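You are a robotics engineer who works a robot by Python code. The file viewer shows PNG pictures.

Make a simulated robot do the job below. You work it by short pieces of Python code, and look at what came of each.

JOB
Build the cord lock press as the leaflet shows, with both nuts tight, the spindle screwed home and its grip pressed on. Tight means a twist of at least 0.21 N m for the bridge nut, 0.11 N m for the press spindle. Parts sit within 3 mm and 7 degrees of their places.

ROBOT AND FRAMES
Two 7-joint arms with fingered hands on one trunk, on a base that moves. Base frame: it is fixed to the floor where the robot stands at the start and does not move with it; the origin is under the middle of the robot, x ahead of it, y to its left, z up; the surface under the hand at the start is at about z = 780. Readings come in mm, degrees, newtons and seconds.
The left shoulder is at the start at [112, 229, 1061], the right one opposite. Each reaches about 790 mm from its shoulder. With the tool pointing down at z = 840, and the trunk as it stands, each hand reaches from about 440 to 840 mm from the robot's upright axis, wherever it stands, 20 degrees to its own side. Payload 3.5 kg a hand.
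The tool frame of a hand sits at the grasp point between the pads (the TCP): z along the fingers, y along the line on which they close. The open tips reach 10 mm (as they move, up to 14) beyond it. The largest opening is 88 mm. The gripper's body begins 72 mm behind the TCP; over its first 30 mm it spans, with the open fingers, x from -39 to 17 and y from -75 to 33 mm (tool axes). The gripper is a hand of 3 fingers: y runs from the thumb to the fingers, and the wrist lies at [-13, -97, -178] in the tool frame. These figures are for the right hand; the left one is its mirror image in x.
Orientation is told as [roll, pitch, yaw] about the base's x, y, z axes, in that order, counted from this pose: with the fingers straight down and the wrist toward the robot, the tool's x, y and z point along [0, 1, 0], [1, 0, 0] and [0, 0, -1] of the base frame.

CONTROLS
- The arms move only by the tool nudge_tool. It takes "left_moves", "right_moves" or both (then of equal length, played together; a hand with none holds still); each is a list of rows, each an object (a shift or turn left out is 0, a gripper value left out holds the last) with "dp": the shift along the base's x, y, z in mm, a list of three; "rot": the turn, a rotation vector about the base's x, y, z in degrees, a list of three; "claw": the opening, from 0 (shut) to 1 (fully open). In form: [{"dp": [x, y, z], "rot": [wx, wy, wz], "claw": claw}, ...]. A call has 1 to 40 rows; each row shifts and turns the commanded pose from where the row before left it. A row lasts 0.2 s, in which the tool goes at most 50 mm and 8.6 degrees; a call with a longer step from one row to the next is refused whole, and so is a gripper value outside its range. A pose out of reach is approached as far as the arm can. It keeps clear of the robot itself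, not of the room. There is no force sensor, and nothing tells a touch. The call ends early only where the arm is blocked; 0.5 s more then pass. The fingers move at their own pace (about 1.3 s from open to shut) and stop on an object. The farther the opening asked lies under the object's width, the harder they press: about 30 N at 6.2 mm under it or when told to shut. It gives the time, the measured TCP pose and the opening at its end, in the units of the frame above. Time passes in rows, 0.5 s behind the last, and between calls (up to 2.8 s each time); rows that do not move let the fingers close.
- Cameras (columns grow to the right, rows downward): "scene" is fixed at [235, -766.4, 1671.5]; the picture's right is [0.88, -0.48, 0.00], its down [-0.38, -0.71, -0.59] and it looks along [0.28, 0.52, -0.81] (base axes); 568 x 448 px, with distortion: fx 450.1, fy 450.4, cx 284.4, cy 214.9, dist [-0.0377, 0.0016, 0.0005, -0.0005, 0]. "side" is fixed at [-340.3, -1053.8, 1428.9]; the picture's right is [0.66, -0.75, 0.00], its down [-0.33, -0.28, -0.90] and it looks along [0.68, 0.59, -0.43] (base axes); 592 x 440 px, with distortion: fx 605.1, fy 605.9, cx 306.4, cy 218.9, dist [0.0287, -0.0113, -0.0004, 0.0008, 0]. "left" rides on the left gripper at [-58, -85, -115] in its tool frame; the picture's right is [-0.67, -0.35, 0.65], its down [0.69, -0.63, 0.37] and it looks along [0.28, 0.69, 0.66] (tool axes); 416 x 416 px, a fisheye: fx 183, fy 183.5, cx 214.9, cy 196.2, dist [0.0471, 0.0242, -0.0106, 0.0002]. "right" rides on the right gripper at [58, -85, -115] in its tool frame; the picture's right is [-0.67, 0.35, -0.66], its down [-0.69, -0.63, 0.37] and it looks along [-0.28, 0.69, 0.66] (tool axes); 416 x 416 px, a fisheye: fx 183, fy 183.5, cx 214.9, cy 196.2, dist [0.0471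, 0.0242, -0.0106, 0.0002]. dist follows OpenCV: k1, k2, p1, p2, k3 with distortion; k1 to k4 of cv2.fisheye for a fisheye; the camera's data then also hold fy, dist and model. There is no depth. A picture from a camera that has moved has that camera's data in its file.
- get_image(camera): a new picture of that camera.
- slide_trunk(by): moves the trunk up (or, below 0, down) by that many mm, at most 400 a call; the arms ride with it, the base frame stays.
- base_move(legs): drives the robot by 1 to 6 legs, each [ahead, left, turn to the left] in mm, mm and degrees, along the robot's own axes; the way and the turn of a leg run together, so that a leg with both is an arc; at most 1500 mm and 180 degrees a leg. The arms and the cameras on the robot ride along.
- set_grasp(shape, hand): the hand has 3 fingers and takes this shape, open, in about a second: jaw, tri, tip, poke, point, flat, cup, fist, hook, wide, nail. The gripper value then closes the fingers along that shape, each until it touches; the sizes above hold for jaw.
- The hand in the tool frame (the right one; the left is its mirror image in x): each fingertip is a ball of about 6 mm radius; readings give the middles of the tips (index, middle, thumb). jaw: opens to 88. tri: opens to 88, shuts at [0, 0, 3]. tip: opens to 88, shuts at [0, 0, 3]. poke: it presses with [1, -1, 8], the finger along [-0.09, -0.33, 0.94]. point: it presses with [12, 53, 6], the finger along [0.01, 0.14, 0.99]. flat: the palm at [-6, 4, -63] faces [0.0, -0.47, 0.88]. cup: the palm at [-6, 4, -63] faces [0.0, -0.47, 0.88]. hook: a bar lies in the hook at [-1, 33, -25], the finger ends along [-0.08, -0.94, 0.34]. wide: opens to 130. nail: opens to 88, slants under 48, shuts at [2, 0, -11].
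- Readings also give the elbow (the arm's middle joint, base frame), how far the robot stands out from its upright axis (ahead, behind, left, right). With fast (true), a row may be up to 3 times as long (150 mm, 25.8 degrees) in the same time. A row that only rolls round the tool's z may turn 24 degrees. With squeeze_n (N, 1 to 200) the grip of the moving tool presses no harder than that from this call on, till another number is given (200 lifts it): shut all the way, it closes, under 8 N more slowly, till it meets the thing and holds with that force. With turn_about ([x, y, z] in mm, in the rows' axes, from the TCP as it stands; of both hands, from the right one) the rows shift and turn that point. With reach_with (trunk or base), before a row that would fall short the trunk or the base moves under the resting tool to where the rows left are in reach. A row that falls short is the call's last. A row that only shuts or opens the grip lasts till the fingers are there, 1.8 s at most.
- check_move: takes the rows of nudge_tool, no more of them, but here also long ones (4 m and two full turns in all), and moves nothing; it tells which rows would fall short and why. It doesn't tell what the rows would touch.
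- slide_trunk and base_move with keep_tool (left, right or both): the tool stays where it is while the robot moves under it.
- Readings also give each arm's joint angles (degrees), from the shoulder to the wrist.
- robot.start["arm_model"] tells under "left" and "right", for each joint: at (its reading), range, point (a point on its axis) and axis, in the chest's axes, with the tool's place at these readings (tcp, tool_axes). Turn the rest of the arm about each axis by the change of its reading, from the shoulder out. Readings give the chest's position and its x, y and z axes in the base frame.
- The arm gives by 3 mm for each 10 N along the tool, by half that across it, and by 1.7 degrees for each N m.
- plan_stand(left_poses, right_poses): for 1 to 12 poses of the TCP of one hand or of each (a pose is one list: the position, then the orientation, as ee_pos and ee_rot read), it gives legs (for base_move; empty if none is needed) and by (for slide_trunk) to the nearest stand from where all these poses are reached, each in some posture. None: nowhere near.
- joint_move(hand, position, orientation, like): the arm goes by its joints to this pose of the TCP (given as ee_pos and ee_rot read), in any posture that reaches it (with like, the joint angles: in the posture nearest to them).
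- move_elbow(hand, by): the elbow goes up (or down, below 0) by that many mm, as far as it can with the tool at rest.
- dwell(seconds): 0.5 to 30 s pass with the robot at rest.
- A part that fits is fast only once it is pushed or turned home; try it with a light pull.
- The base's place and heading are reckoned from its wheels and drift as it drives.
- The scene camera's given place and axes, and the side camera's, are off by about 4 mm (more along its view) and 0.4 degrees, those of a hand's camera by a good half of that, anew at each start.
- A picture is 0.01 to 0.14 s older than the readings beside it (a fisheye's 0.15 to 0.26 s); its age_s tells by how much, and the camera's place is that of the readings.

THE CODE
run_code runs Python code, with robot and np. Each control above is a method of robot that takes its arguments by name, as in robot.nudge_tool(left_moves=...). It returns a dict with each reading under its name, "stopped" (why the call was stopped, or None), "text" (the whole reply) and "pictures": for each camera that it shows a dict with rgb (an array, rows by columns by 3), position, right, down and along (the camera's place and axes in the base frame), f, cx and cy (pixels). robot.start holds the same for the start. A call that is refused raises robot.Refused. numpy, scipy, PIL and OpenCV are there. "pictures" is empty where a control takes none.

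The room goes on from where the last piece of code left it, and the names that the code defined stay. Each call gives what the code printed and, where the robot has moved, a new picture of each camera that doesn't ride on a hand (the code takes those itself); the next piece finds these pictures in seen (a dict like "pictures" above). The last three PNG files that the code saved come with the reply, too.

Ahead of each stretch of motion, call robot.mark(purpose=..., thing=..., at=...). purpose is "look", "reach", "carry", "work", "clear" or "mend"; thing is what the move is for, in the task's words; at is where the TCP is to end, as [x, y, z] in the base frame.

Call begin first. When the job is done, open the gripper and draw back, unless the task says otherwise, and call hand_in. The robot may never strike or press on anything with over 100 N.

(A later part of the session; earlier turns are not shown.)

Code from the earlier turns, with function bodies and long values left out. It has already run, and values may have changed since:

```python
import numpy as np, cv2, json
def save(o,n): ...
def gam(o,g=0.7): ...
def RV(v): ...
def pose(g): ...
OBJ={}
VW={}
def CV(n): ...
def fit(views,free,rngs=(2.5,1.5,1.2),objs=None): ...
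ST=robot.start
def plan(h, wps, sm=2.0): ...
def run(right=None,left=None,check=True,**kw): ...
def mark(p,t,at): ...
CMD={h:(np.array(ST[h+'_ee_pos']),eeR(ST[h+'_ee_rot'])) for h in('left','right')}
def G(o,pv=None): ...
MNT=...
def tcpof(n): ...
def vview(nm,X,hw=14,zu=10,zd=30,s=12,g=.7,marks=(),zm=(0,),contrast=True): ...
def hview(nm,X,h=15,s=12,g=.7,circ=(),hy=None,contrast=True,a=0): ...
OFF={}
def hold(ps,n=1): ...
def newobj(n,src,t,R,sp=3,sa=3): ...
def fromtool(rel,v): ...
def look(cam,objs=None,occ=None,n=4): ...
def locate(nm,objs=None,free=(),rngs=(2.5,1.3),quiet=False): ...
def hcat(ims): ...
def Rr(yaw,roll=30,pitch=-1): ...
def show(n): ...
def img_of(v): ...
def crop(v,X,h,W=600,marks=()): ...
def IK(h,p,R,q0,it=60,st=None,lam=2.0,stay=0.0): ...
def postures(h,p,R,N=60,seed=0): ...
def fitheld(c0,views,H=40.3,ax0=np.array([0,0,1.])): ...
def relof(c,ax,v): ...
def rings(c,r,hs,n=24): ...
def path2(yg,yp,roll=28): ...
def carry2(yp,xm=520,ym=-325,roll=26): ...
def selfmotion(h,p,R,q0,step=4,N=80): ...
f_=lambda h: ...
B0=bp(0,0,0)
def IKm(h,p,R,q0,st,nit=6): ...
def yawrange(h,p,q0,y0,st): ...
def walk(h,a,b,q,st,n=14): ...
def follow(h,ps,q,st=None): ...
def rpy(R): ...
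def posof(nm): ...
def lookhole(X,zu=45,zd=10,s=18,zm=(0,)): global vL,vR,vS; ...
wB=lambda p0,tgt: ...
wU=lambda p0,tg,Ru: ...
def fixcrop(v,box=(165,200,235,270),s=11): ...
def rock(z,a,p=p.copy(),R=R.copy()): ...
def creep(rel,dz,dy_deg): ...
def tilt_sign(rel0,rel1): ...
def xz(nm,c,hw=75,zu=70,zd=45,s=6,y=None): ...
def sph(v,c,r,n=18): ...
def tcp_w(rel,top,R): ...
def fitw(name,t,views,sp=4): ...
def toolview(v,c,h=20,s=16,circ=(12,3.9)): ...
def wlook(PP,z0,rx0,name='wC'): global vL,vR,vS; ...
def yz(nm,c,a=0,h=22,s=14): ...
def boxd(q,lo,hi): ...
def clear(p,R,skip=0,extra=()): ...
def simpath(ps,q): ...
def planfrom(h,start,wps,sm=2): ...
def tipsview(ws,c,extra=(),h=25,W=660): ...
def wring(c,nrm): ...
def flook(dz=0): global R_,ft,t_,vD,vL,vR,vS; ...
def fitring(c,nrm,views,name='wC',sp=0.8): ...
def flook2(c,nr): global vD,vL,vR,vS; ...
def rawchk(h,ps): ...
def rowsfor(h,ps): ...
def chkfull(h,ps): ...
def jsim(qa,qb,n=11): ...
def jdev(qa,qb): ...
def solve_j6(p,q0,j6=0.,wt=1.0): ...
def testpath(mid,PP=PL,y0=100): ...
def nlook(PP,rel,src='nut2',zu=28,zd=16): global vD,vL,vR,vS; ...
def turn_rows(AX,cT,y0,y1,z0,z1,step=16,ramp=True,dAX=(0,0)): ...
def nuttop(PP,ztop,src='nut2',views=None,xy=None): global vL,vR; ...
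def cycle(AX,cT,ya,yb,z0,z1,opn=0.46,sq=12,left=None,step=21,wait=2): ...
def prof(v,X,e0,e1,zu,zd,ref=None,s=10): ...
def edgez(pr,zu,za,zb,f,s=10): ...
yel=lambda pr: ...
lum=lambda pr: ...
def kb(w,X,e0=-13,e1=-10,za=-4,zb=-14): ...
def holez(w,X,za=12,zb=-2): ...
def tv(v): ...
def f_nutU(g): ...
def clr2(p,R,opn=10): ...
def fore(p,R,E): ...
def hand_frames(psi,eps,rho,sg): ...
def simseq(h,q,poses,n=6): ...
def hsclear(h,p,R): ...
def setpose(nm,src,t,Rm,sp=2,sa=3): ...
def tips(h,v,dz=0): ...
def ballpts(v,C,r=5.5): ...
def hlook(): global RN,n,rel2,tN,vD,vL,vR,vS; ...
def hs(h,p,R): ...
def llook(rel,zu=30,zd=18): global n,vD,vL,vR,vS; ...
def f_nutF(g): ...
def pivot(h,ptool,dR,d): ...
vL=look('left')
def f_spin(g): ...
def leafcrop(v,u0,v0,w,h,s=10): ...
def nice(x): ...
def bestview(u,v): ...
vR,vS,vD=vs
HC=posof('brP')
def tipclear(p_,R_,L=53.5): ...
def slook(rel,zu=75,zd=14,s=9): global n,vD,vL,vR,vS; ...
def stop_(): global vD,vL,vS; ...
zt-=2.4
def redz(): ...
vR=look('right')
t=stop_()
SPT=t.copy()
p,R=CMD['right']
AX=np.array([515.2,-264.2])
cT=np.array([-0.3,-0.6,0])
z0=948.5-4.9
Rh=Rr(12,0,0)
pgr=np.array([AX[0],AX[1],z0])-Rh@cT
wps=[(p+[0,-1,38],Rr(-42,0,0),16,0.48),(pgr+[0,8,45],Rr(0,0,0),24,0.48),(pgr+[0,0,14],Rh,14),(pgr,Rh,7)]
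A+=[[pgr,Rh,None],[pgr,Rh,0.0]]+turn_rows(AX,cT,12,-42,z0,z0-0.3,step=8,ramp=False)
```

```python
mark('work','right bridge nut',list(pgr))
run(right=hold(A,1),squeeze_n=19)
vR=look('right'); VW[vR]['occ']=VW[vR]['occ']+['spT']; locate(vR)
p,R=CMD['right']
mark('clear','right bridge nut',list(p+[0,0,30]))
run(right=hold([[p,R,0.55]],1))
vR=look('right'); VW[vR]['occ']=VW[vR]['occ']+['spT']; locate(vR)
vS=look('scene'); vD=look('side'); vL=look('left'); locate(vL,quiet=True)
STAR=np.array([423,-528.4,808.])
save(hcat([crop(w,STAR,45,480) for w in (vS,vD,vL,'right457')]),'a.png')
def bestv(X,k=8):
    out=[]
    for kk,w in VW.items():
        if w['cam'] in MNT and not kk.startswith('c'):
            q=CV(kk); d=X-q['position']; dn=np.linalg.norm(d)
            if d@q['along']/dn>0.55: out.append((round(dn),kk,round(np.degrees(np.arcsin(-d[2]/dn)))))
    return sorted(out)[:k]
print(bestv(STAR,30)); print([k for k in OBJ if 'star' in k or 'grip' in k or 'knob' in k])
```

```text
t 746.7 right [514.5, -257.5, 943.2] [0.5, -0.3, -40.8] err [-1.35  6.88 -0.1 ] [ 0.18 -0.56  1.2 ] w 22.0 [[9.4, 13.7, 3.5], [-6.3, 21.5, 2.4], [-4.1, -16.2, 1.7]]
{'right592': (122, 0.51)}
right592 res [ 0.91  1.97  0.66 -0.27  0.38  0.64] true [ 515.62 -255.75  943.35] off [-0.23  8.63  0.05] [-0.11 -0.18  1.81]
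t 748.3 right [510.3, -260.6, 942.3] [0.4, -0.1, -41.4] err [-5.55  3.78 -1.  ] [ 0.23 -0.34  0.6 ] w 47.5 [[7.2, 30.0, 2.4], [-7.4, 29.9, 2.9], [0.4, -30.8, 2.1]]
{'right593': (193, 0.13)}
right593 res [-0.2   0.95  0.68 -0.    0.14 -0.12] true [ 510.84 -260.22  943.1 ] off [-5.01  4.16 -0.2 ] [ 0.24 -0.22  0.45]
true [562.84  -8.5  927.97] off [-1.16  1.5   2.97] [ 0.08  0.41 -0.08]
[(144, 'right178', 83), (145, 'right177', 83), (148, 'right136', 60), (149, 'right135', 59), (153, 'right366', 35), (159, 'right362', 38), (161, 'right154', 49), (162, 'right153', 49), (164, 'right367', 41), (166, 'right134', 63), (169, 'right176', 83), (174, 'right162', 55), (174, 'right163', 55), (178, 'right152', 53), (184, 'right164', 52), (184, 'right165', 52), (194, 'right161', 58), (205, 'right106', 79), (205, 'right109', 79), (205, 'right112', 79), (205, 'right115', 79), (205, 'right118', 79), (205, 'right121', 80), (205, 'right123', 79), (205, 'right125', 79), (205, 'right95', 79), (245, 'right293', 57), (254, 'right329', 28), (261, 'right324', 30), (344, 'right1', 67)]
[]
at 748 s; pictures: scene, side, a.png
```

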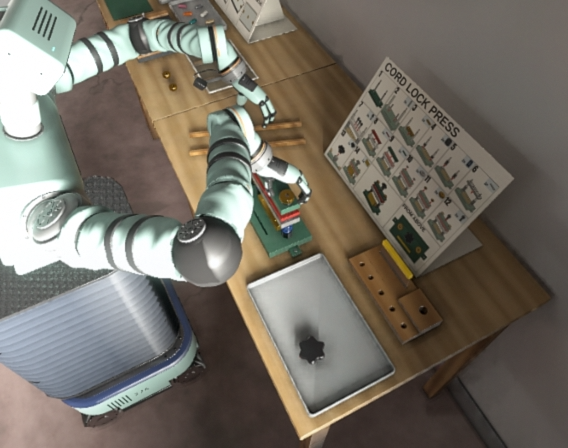

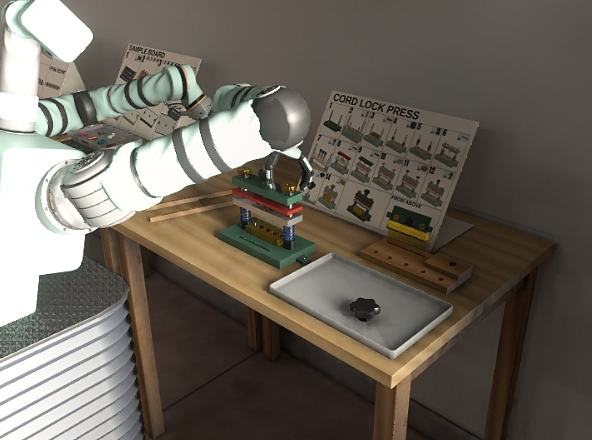

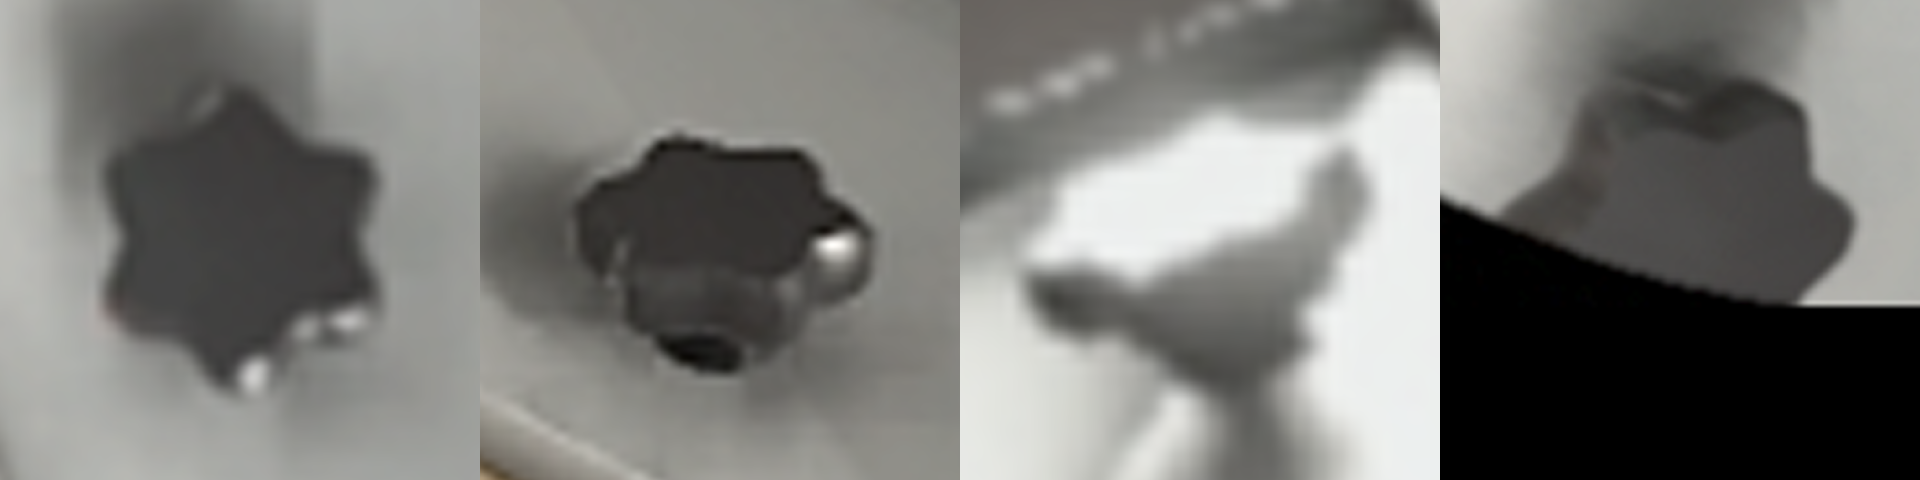

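```python
save(hcat([hview('right178',[423,-528.4,813],36,9,circ=(27.4,19)),hview('right106',[423,-528.4,813],36,9,circ=(27.4,19)),hview(vS,[423,-528.4,813],36,9,circ=(27.4,19))]),'a.png')
save(hcat([vview(w,[423,-528.4,813],hw=32,zu=22,zd=42,s=7.5,marks=(-10,10),zm=(0,-12,-26)) for w in ('right366','right362','right329',vD)]),'b.png')
```

```text
at 748 s; pictures: a.png, b.png
```

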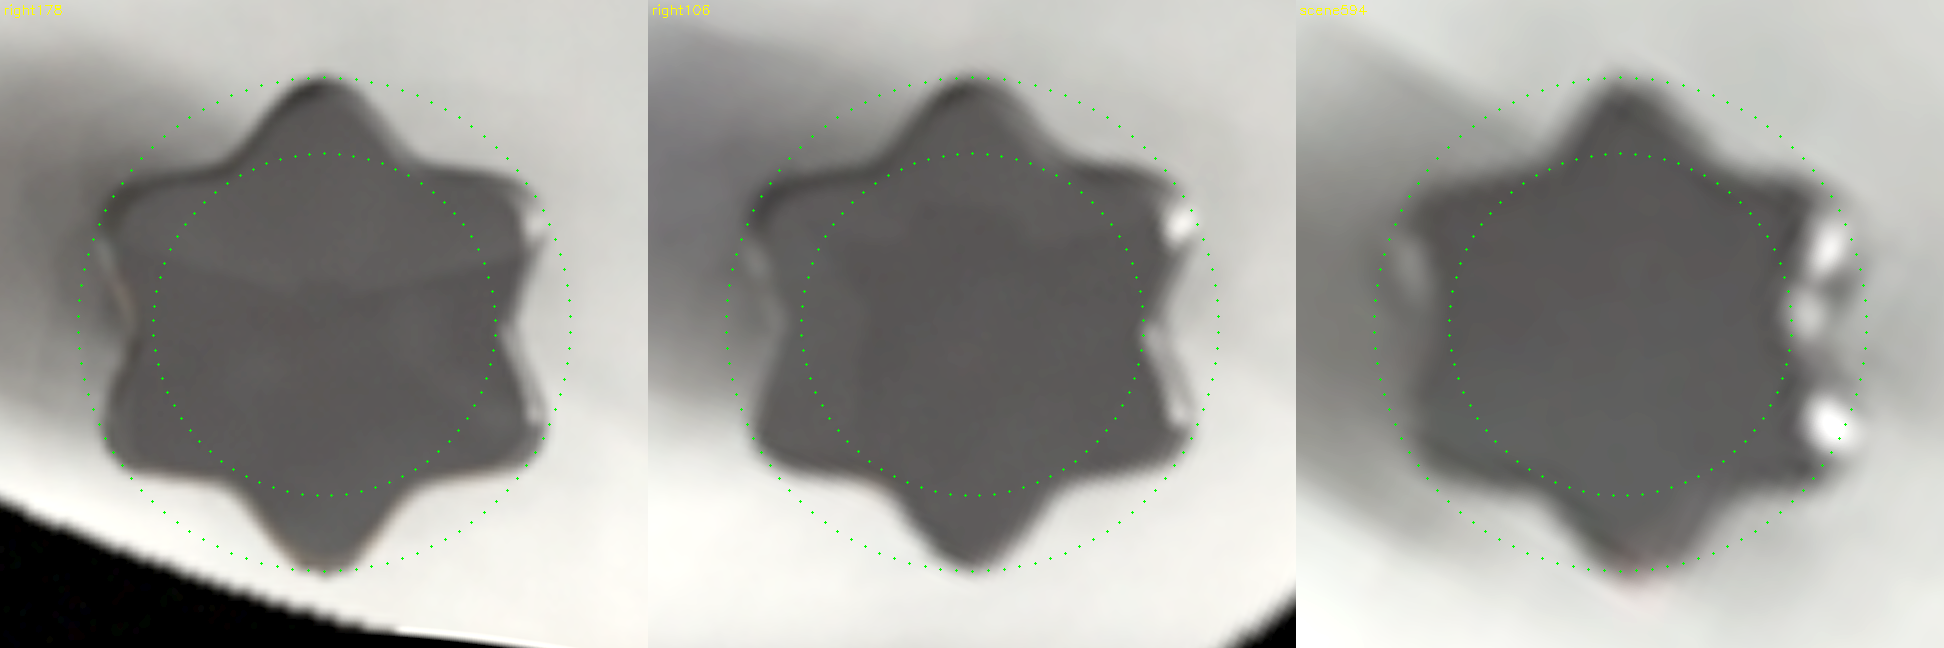

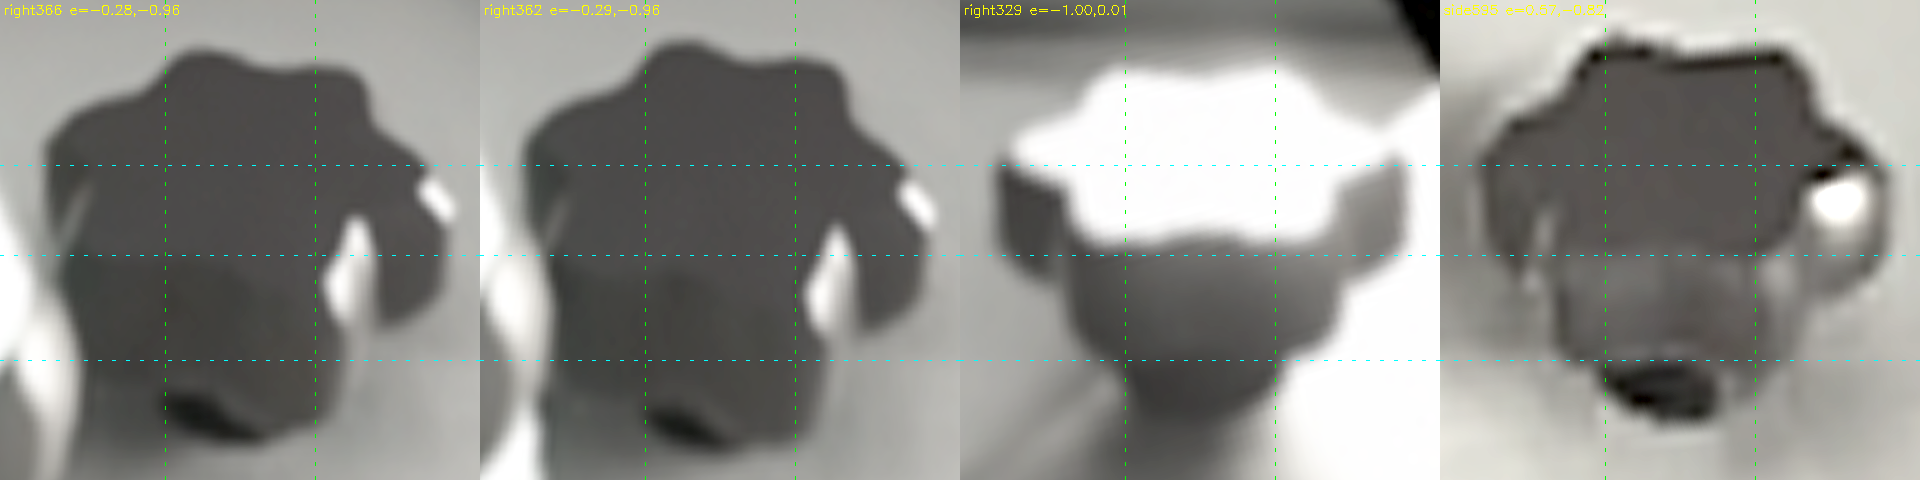

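```python
STAR=np.array([423.0,-528.4,815.5]); p,R=CMD['right']; Rg=Rr(-30,0,0); o=np.array([-2.0,2.0,-1.5])
pg=STAR-Rg@np.array([0,-0.3,-8.0])
wps=[(p+[0,-3,30],R,15,0.6),(np.array([470,-390,965.]),Rr(-35,0,0),36,0.68),(pg-o+[3,14,95],Rg,36,0.68),(pg-o+[0,0,32],Rg,20,0.68)]
ps=plan('right',wps); print(len(ps),[round(hsclear('right',a,b)) for a,b,c in ps]); print(chkfull('right',ps+[[pg-o,Rg,None]]))
sp_=simpath(ps,np.array(ST['right_joint angles'])); print([np.round(s[0]) for s in sp_[::4]],np.round(sp_[-1][0]))
```

```text
15 [-5, 3, 14, 21, 47, 80, 111, 131, 125, 110, 94, 75, 55, 41, 36]
every row is in reach
right fingertips at the last pose, as now bent (base frame): [[450.0, -537.0, 805.0], [443.0, -549.0, 805.0], [394.0, -513.0, 806.0]]
[array([ 126.,   81.,  -98.,  124.,  110., -110.,  145.]), array([ 125.,   98.,  -95.,  128.,  108., -106.,  128.]), array([ 118.,  123., -100.,  128.,   93.,  -81.,   90.]), array([ 114.,  129., -114.,  122.,   79.,  -59.,   74.])] [ 114.  128. -117.  121.   75.  -55.   75.]
at 748 s; pictures: scene, side
```

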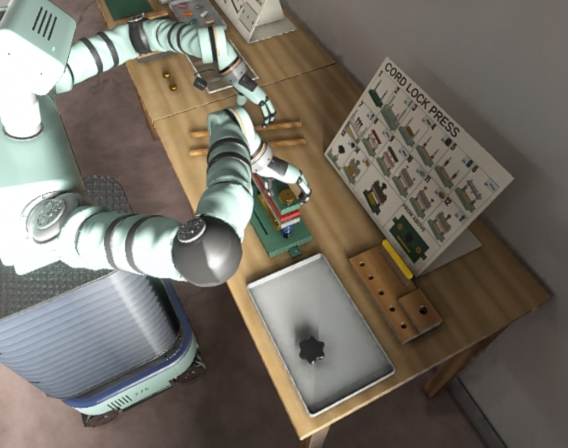

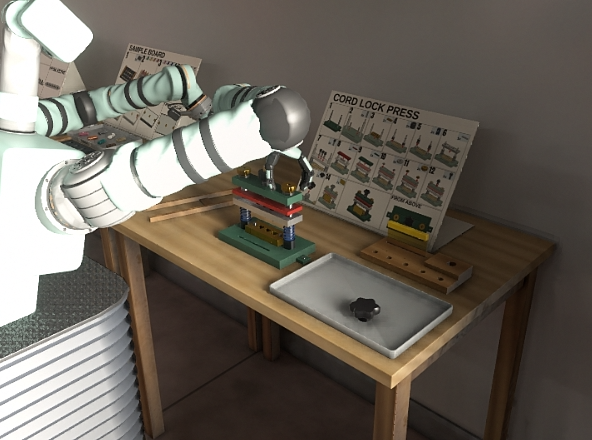

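```python
mark('reach','spindle grip',list(pg))
run(right=hold(ps,3))
print(ST['right_joint angles'],ST['right_elbow'])
def starr(th):
    a=np.abs((th+30)%60-30); return np.interp(a,[0,3,6,10,15,20,25,30],[27.6,27.35,26.6,25.2,23.5,22.2,21.35,21.0])
def f_star(g):
    th=np.arange(0,361,6.); r=starr(th); P_=np.stack([r*np.cos(np.radians(th)),r*np.sin(np.radians(th)),0*th],1); out=[]
    c=g.get('_c')
    for i in range(len(th)-1):
        m=np.radians(th[i]+3); u=np.cos(m-np.radians(g['az']))
        if u<-0.25: out.append(('line',P_[i]*[.985,.985,1]+[0,0,-1.0],P_[i+1]*[.985,.985,1]+[0,0,-1.0],dict(n=1)))
        elif u>0.35: out.append(('line',P_[i]*[.985,.985,1]+[0,0,-g['H']+1],P_[i+1]*[.985,.985,1]+[0,0,-g['H']+1],dict(n=1)))
    return out
def starmarks(t,Rm,H=15,hub=12,Ht=28.5):
    th=np.arange(0,360,5.); r=starr(th); P_=np.stack([r*np.cos(np.radians(th)),r*np.sin(np.radians(th)),0*th],1)
    a=np.radians(np.arange(0,360,20.)); Hh=np.stack([hub*np.cos(a),hub*np.sin(a),0*a-Ht],1)
    return [t+(P_+[0,0,-1.2])@Rm.T,t+(P_[::2]+[0,0,-H+1.2])@Rm.T,t+Hh@Rm.T]
vR=look('right'); VW[vR]['occ']=VW[vR]['occ']+['spT']; locate(vR); vS=look('scene'); vD=look('side')
save(hcat([crop(w,STAR-[0,0,10],45,640,marks=starmarks(STAR,np.eye(3))) for w in (vR,vS,vD)]),'a.png')
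save(cv2.resize(gam(img_of(vR),.7),(832,832),interpolation=cv2.INTER_CUBIC),'b.png')
```

```text
t 752.0 right [419.7, -529.4, 838.5] [0.3, -0.1, -29.9] err [-5.56  1.15 -2.5 ] [ 0.21 -0.24  0.1 ] w 57.3 [[7.8, 36.7, 3.5], [-6.8, 36.3, 3.2], [0.4, -37.2, 1.8]]
[117.2, 130.9, -118.0, 122.9, 75.7, -57.3, 74.1] [52.1, -521.2, 1099.4]
{'right597': (76, 0.29)}
right597 res [ 0.33  1.18 -0.15  0.    0.05  0.13] true [ 420.6  -527.64  838.68] off [-4.66  2.91 -2.32] [ 0.2  -0.18  0.23]
at 752 s; pictures: scene, side, a.png, b.png
```

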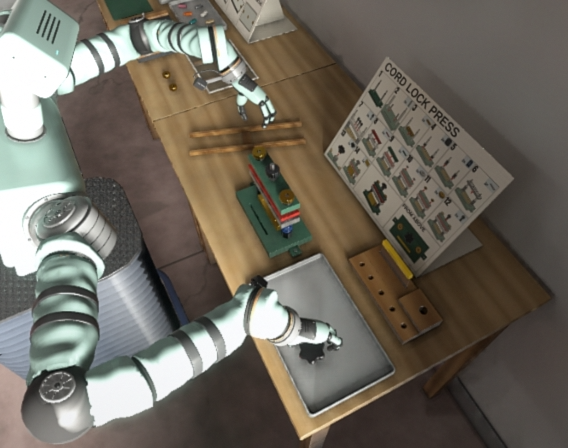

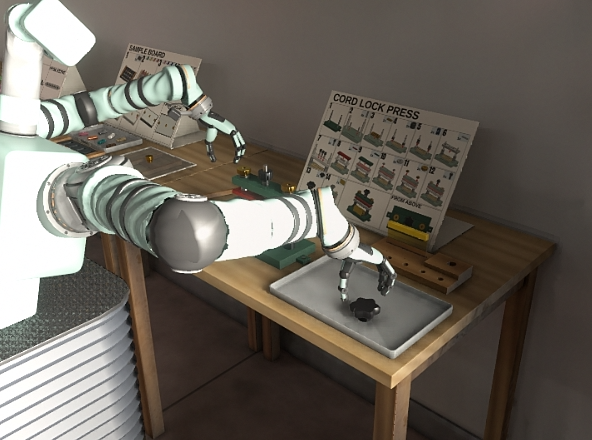

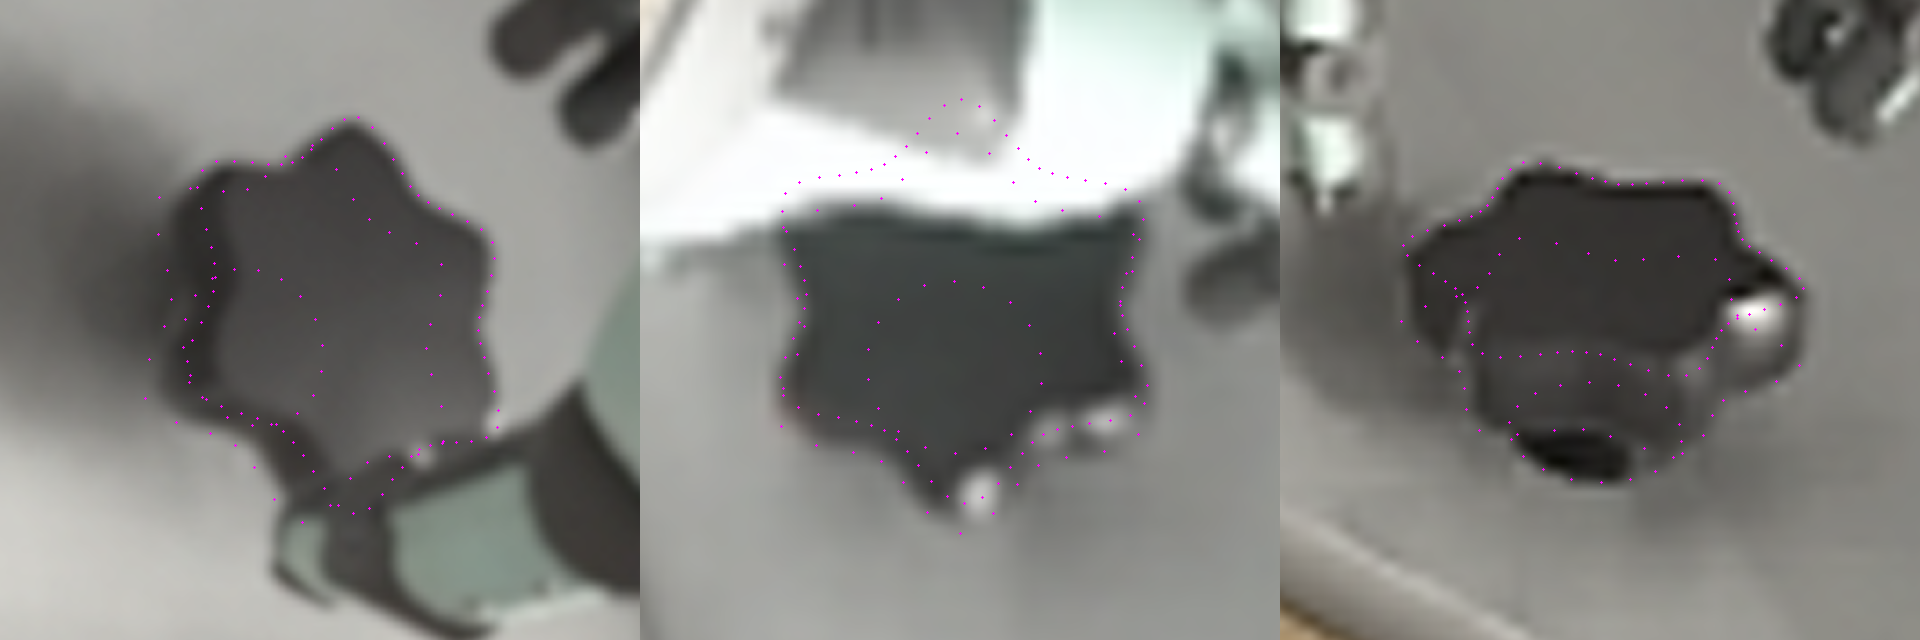

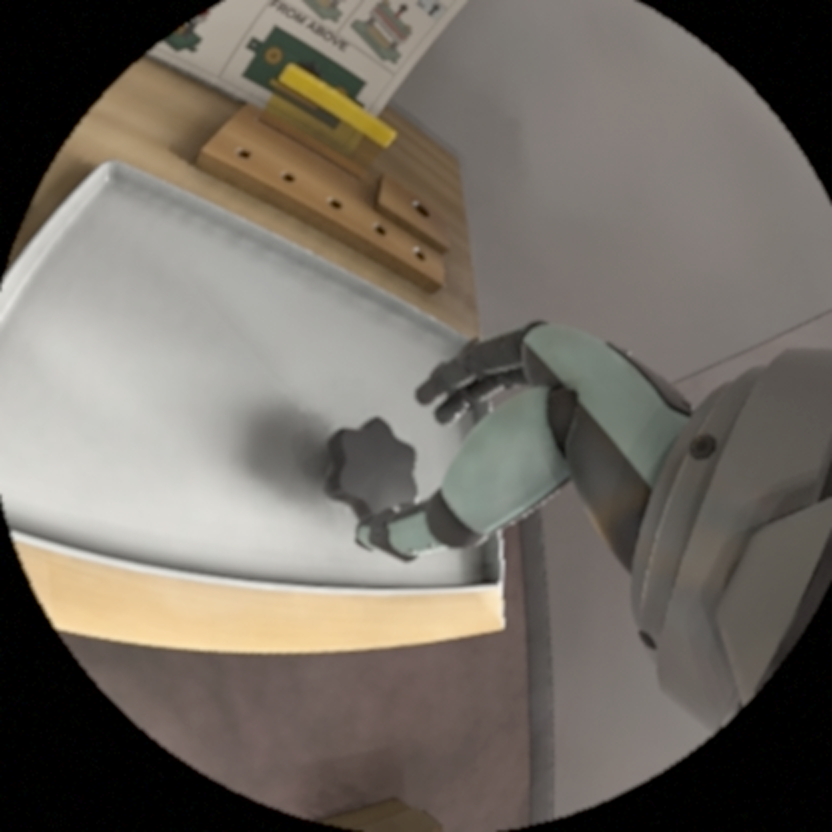

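```python
pg=STAR-Rg@np.array([0,-0.2,-7.0]); pc=pg-OFF['right'][0]
run(right=hold(plan('right',[(pc+[0,0,13],Rg,10),(pc,Rg,6)],1.0),2))
vR=look('right'); VW[vR]['occ']=VW[vR]['occ']+['spT']; locate(vR); vS=look('scene'); vD=look('side')
pt,Rt=tcpof(vR); print('star in tool',Rt.T@(STAR-pt))
T3=np.array(tips('right',vR,-3))
save(hcat([crop(w,STAR-[0,0,10],52,640,marks=starmarks(STAR,np.eye(3),H=14)+[ballpts(w,T3)]) for w in (vR,vS,vD)]),'a.png')
```

```text
t 753.5 right [423.3, -529.4, 811.0] [0.3, -0.1, -29.9] err [-4.53  2.01  0.18] [ 0.21 -0.24  0.1 ] w 57.3 [[7.8, 36.7, 3.5], [-6.8, 36.3, 3.2], [0.4, -37.2, 1.8]]
{'right600': (76, 0.21)}
right600 res [0.39 0.94 0.01 0.05 0.03 0.08] true [ 424.08 -528.3   809.97] off [-3.75  3.11 -0.85] [ 0.33 -0.16  0.19]
star in tool [-0.59 -0.89 -5.54]
at 754 s; pictures: scene, side, a.png
```

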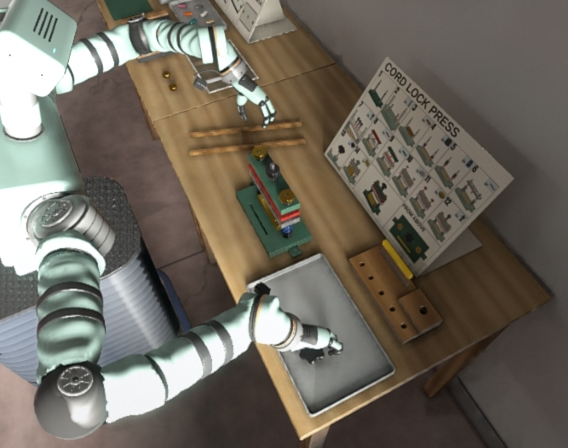

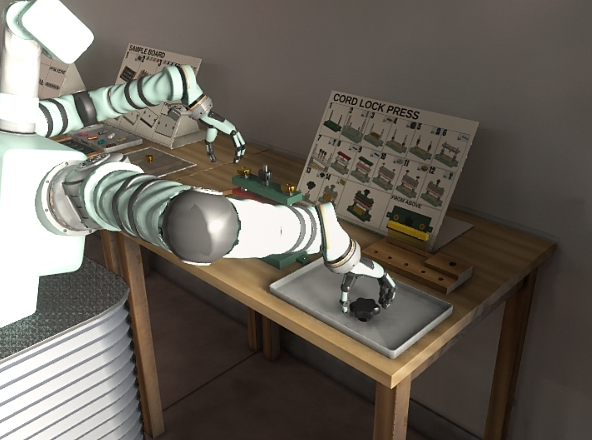

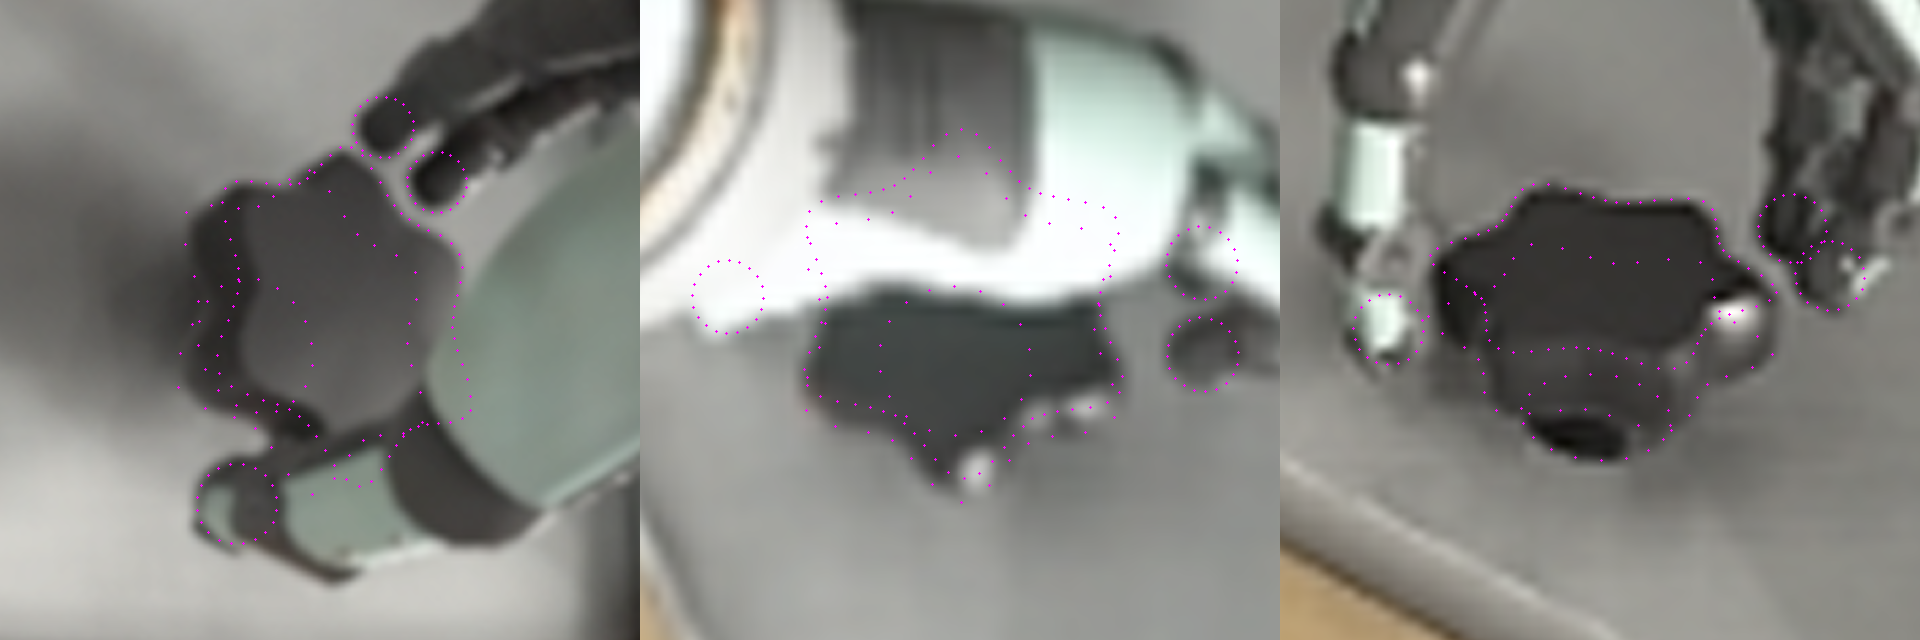

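```python
p,R=CMD['right']; p1=p+R@np.array([-0.5,-0.4,1.0])
run(right=hold([[p1,R,None],[p1,R,0.0]],2),squeeze_n=14)
vR=look('right'); VW[vR]['occ']=VW[vR]['occ']+['spT']; locate(vR); vS=look('scene'); vD=look('side')
pt,Rt=tcpof(vR); print('star in tool',Rt.T@(STAR-pt))
T3=np.array(tips('right',vR,-3))
save(hcat([crop(w,STAR-[0,0,10],52,640,marks=starmarks(STAR,np.eye(3),H=14)+[ballpts(w,T3)]) for w in (vR,vS,vD)]),'a.png')
relS=(Rt.T@(STAR-pt),Rt.T)
STUB=np.array([SPT[0],SPT[1]-0.3,SPT[2]+13.0]); print(STUB)
Rh=Rr(-32.2,0,0); o=np.array([-3.6,3.2,-1.0]); ph=STUB+[0,0,9+28.5]-Rh@relS[0]-o
wps=[(p1+[1,3,35],R,12),(np.array([455,-430,950.]),Rr(-31,0,0),28),(ph+[-18,-70,22],Rh,28),(ph+[0,-3,14],Rh,16),(ph,Rh,7)]
ps=plan('right',wps); print(len(ps),[tipclear(a,b,23) for a,b,c in ps[8:]],np.round([a for a,b,c in ps[-8:]])); print(chkfull('right',ps))
```

```text
t 755.0 right [423.7, -528.9, 809.4] [0.3, -0.1, -29.9] err [-3.54  2.74 -0.42] [ 0.21 -0.24  0.1 ] w 45.7 [[7.1, 28.8, 3.1], [-8.4, 29.8, 2.6], [0.3, -28.8, 1.7]]
{'right603': (78, 0.26)}
right603 res [ 0.41  0.34 -0.1   0.09  0.05  0.  ] true [ 423.48 -528.12  808.92] off [-3.76  3.52 -0.89] [ 0.33 -0.14  0.15]
star in tool [-0.44 -0.28 -6.58]
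[ 515.95 -192.19  973.66]
24 [np.float64(160.4), np.float64(138.5), np.float64(115.2), np.float64(93.4), np.float64(73.2), np.float64(54.6), np.float64(45.7), np.float64(49.8), np.float64(53.8), np.float64(53.2), np.float64(55.3), np.float64(61.0), np.float64(65.2), np.float64(60.2), np.float64(55.5), np.float64(53.7)] [[ 504. -256. 1026.]
 [ 509. -241. 1025.]
 [ 513. -226. 1023.]
 [ 517. -211. 1021.]
 [ 519. -201. 1018.]
 [ 520. -197. 1012.]
 [ 520. -196. 1007.]
 [ 520. -195. 1006.]]
every row is in reach
right fingertips at the last pose, as now bent (base frame): [[544.0, -202.0, 1002.0], [537.0, -215.0, 1002.0], [491.0, -177.0, 1003.0]]
at 755 s; pictures: scene, side, a.png
```

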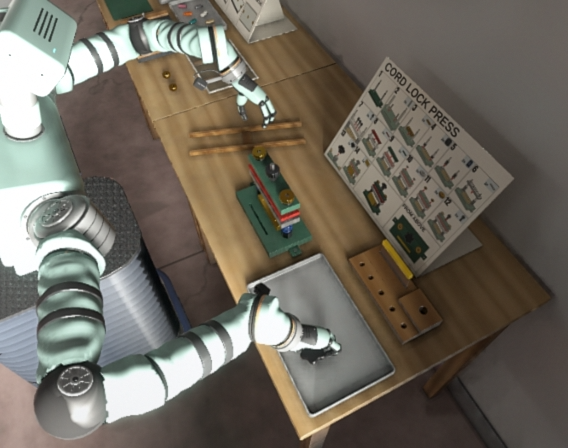

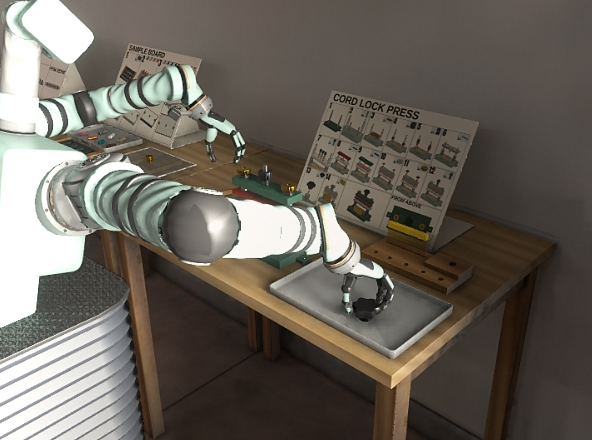

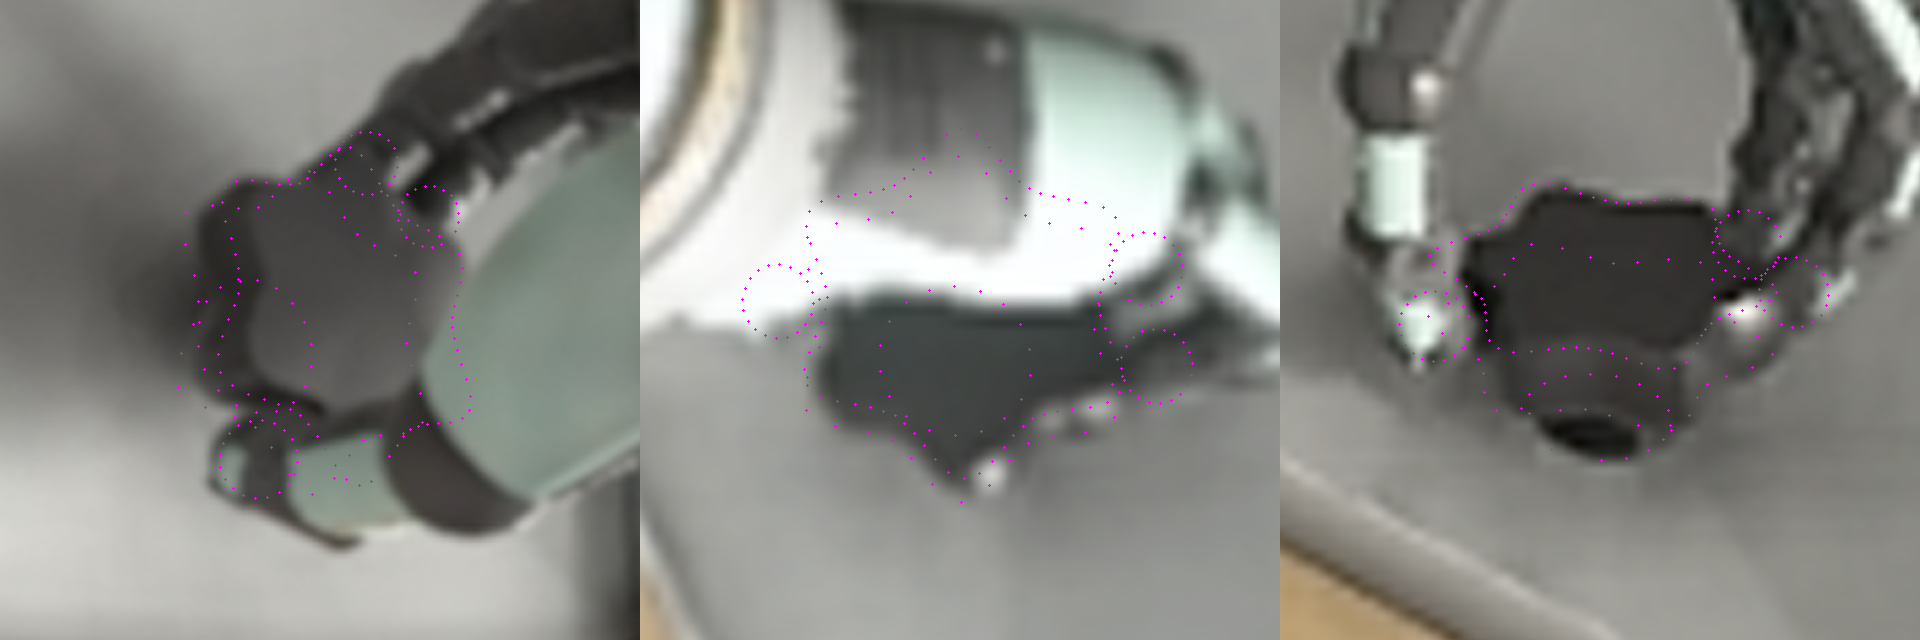

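```python
relS=(relS[0]+[0,2.0,0],relS[1]); ph=STUB+[0,0,9+28.5]-Rh@relS[0]-o
wps=[(p1+[1,3,35],R,12),(np.array([455,-430,950.]),Rr(-31,0,0),28),(ph+[-18,-70,22],Rh,28),(ph+[0,-3,14],Rh,16),(ph,Rh,7)]
mark('carry','spindle grip',list(ph-[0,0,22]))
run(right=hold(plan('right',wps),3))
print(ST['right_joint angles'],ST['right_elbow'])
def glook(zu=48,zd=20,s=10,hw=24):
    global vR,vL,vS,vD
    vR=look('right'); t_,R_=fromtool(relS,vR)
    OBJ['stO']=(lambda g:[('cyl',0,0,28,-29,0,dict(noedge=1))],'S_nutF'); newobj('stO','stO',t_,R_)
    VW[vR]['occ']=VW[vR]['occ']+['spT','stO']; locate(vR)
    vL=look('left'); VW[vL]['occ']=VW[vL]['occ']+['spT','stO']; locate(vL,quiet=True); vS=look('scene'); vD=look('side')
    t_,R_=fromtool(relS,vR); print('top',t_-STUB,'hub bottom',t_-28.5*R_[:,2]-STUB)
    save(hcat([crop(w,t_-[0,0,15],50,490,marks=starmarks(t_,R_,H=14)) for w in (vR,vL,vS,vD)]),'a.png')
    save(hcat([vview(w,STUB,hw=hw,zu=zu,zd=zd,s=s,marks=(-12,-5.2,5.2,12),zm=(0,-13)) for w in (vR,vL,vS,vD)]),'b.png')
glook()
```

```text
t 760.5 right [513.2, -190.7, 1004.5] [0.0, 0.1, -32.0] err [-5.14  3.4  -1.08] [0.05 0.08 0.2 ] w 45.0 [[7.1, 28.8, 3.1], [-6.9, 30.6, 3.6], [-0.4, -29.3, 3.6]]
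[137.1, 73.1, -95.4, 121.0, 121.5, -112.2, 141.6] [302.3, -410.6, 1208.2]
{'right606': (176, 0.14)}
right606 res [-0.88 -0.07  0.5   0.02  0.06  0.01] true [ 512.46 -190.3  1005.21] off [-5.88  3.8  -0.37] [0.12 0.1  0.16]
true [562.92  -8.21 928.04] off [-1.08  1.79  3.04] [ 0.07  0.4  -0.08]
top [-2.26  0.59 38.12] hub bottom [-2.39  0.49  9.62]
at 761 s; pictures: scene, side, a.png, b.png
```

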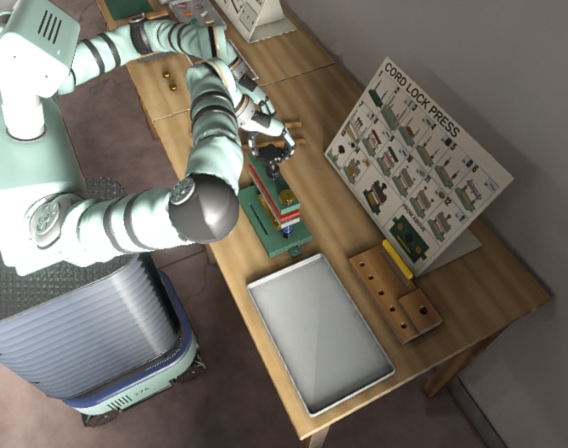

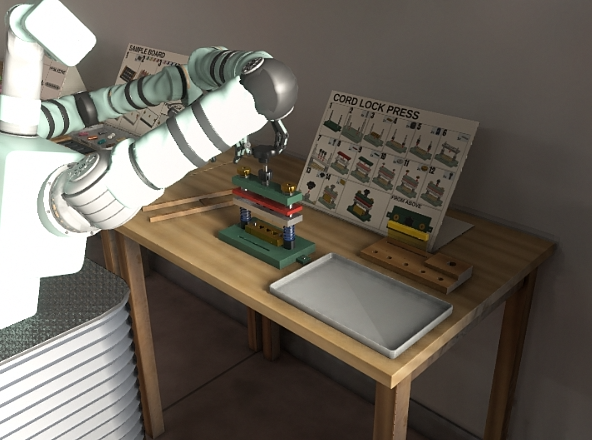

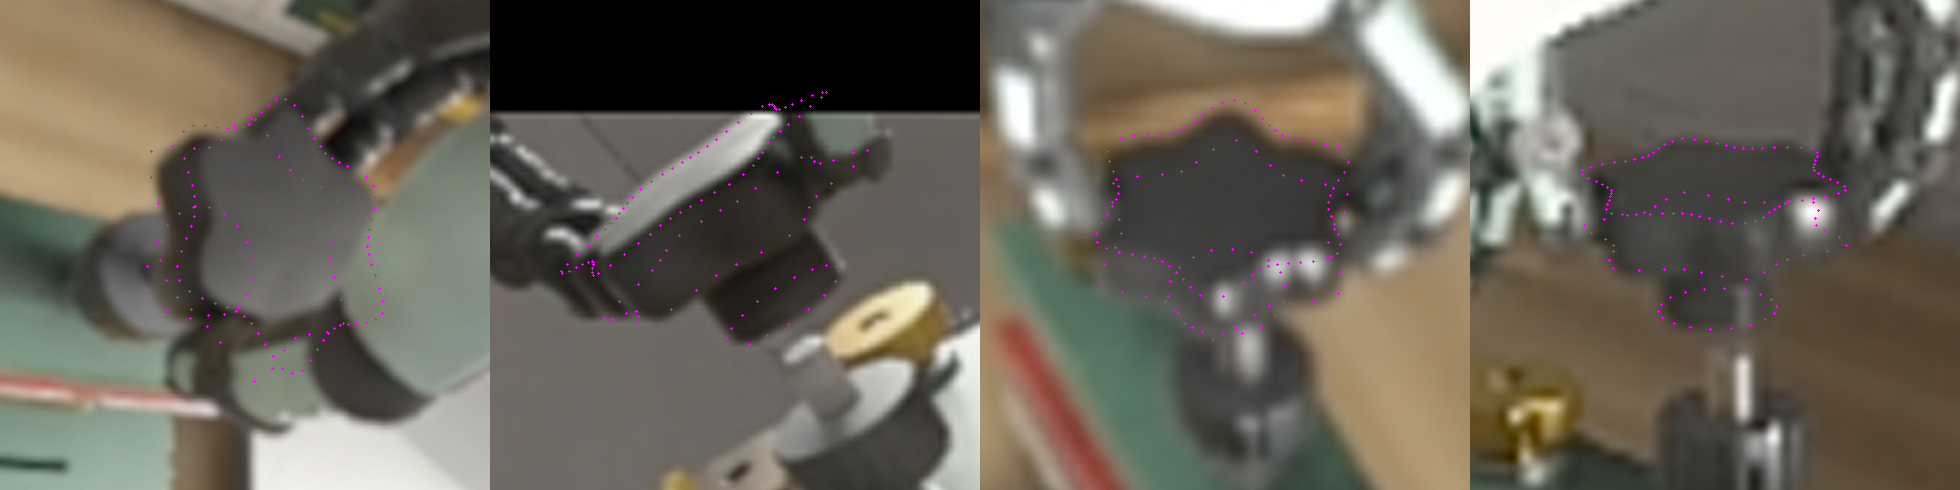

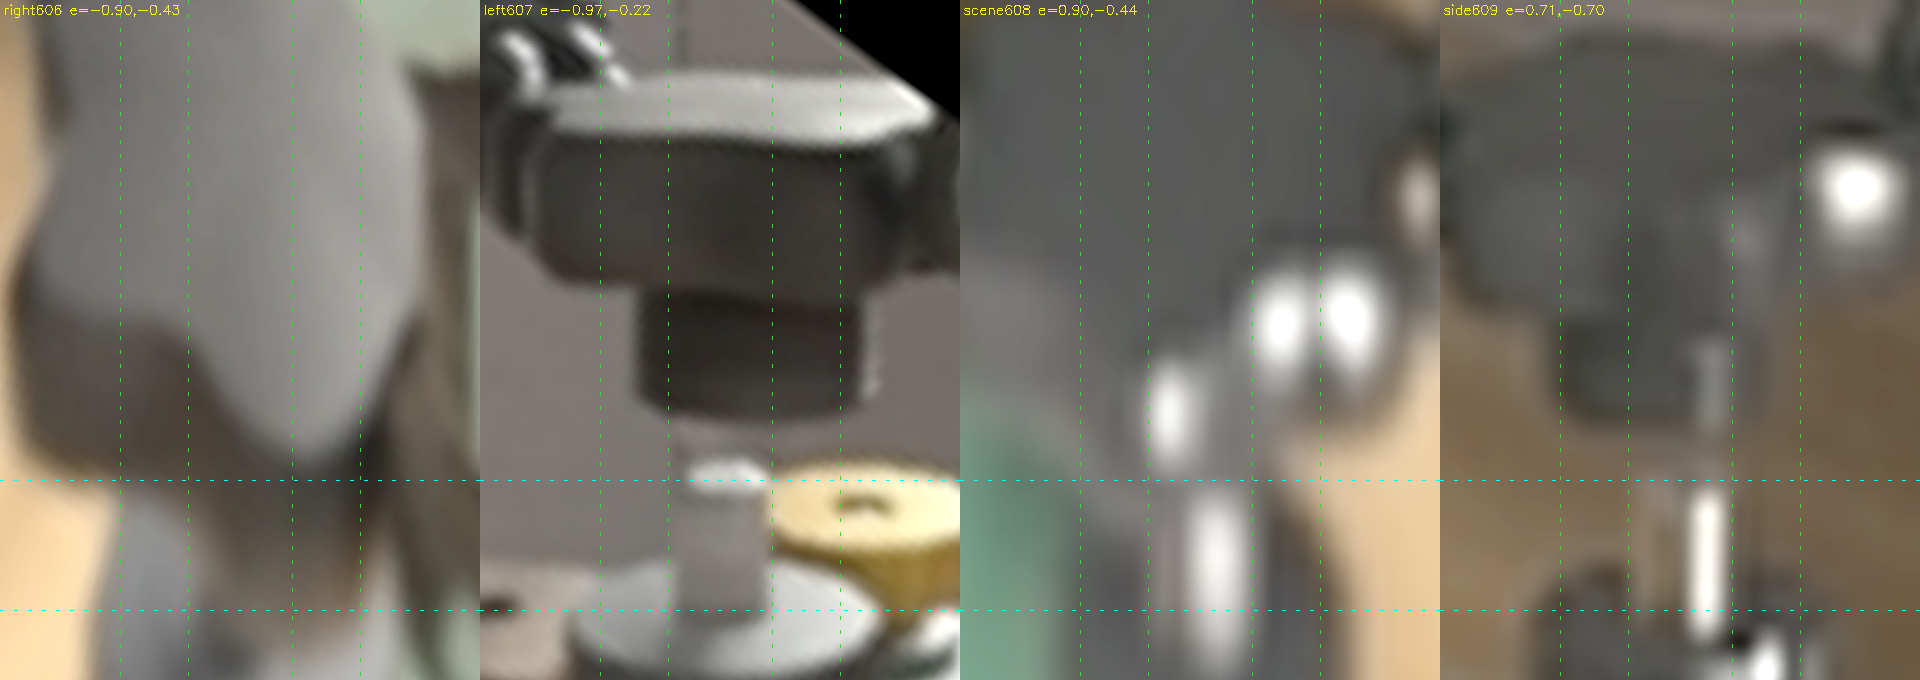

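```python
p2,R2=pivot('right',relS[0]+[0,0,29.5],RV([0,0.8,0]),[3.0,0.3,-6.0])
run(right=hold(plan('right',[(p2,R2,3.0)],0.5),3))
glook(zu=40,zd=32,s=11,hw=22)
```

```text
t 761.8 right [516.8, -191.3, 997.7] [-0.5, 0.7, -32.0] err [-4.86  2.5  -1.89] [-0.05  0.06  0.2 ] w 45.0 [[7.1, 28.8, 3.1], [-6.9, 30.6, 3.6], [-0.4, -29.3, 3.6]]
{'right610': (177, 0.13)}
right610 res [-0.64  0.41  0.8   0.01  0.08 -0.07] true [ 516.77 -191.03  998.27] off [-4.88  2.77 -1.32] [-0.02  0.13  0.12]
true [562.88  -8.19 928.09] off [-1.12  1.81  3.09] [ 0.07  0.4  -0.08]
top [ 2.15 -0.13 31.17] hub bottom [ 1.61 -0.3   2.68]
at 762 s; pictures: scene, side, a.png, b.png
```

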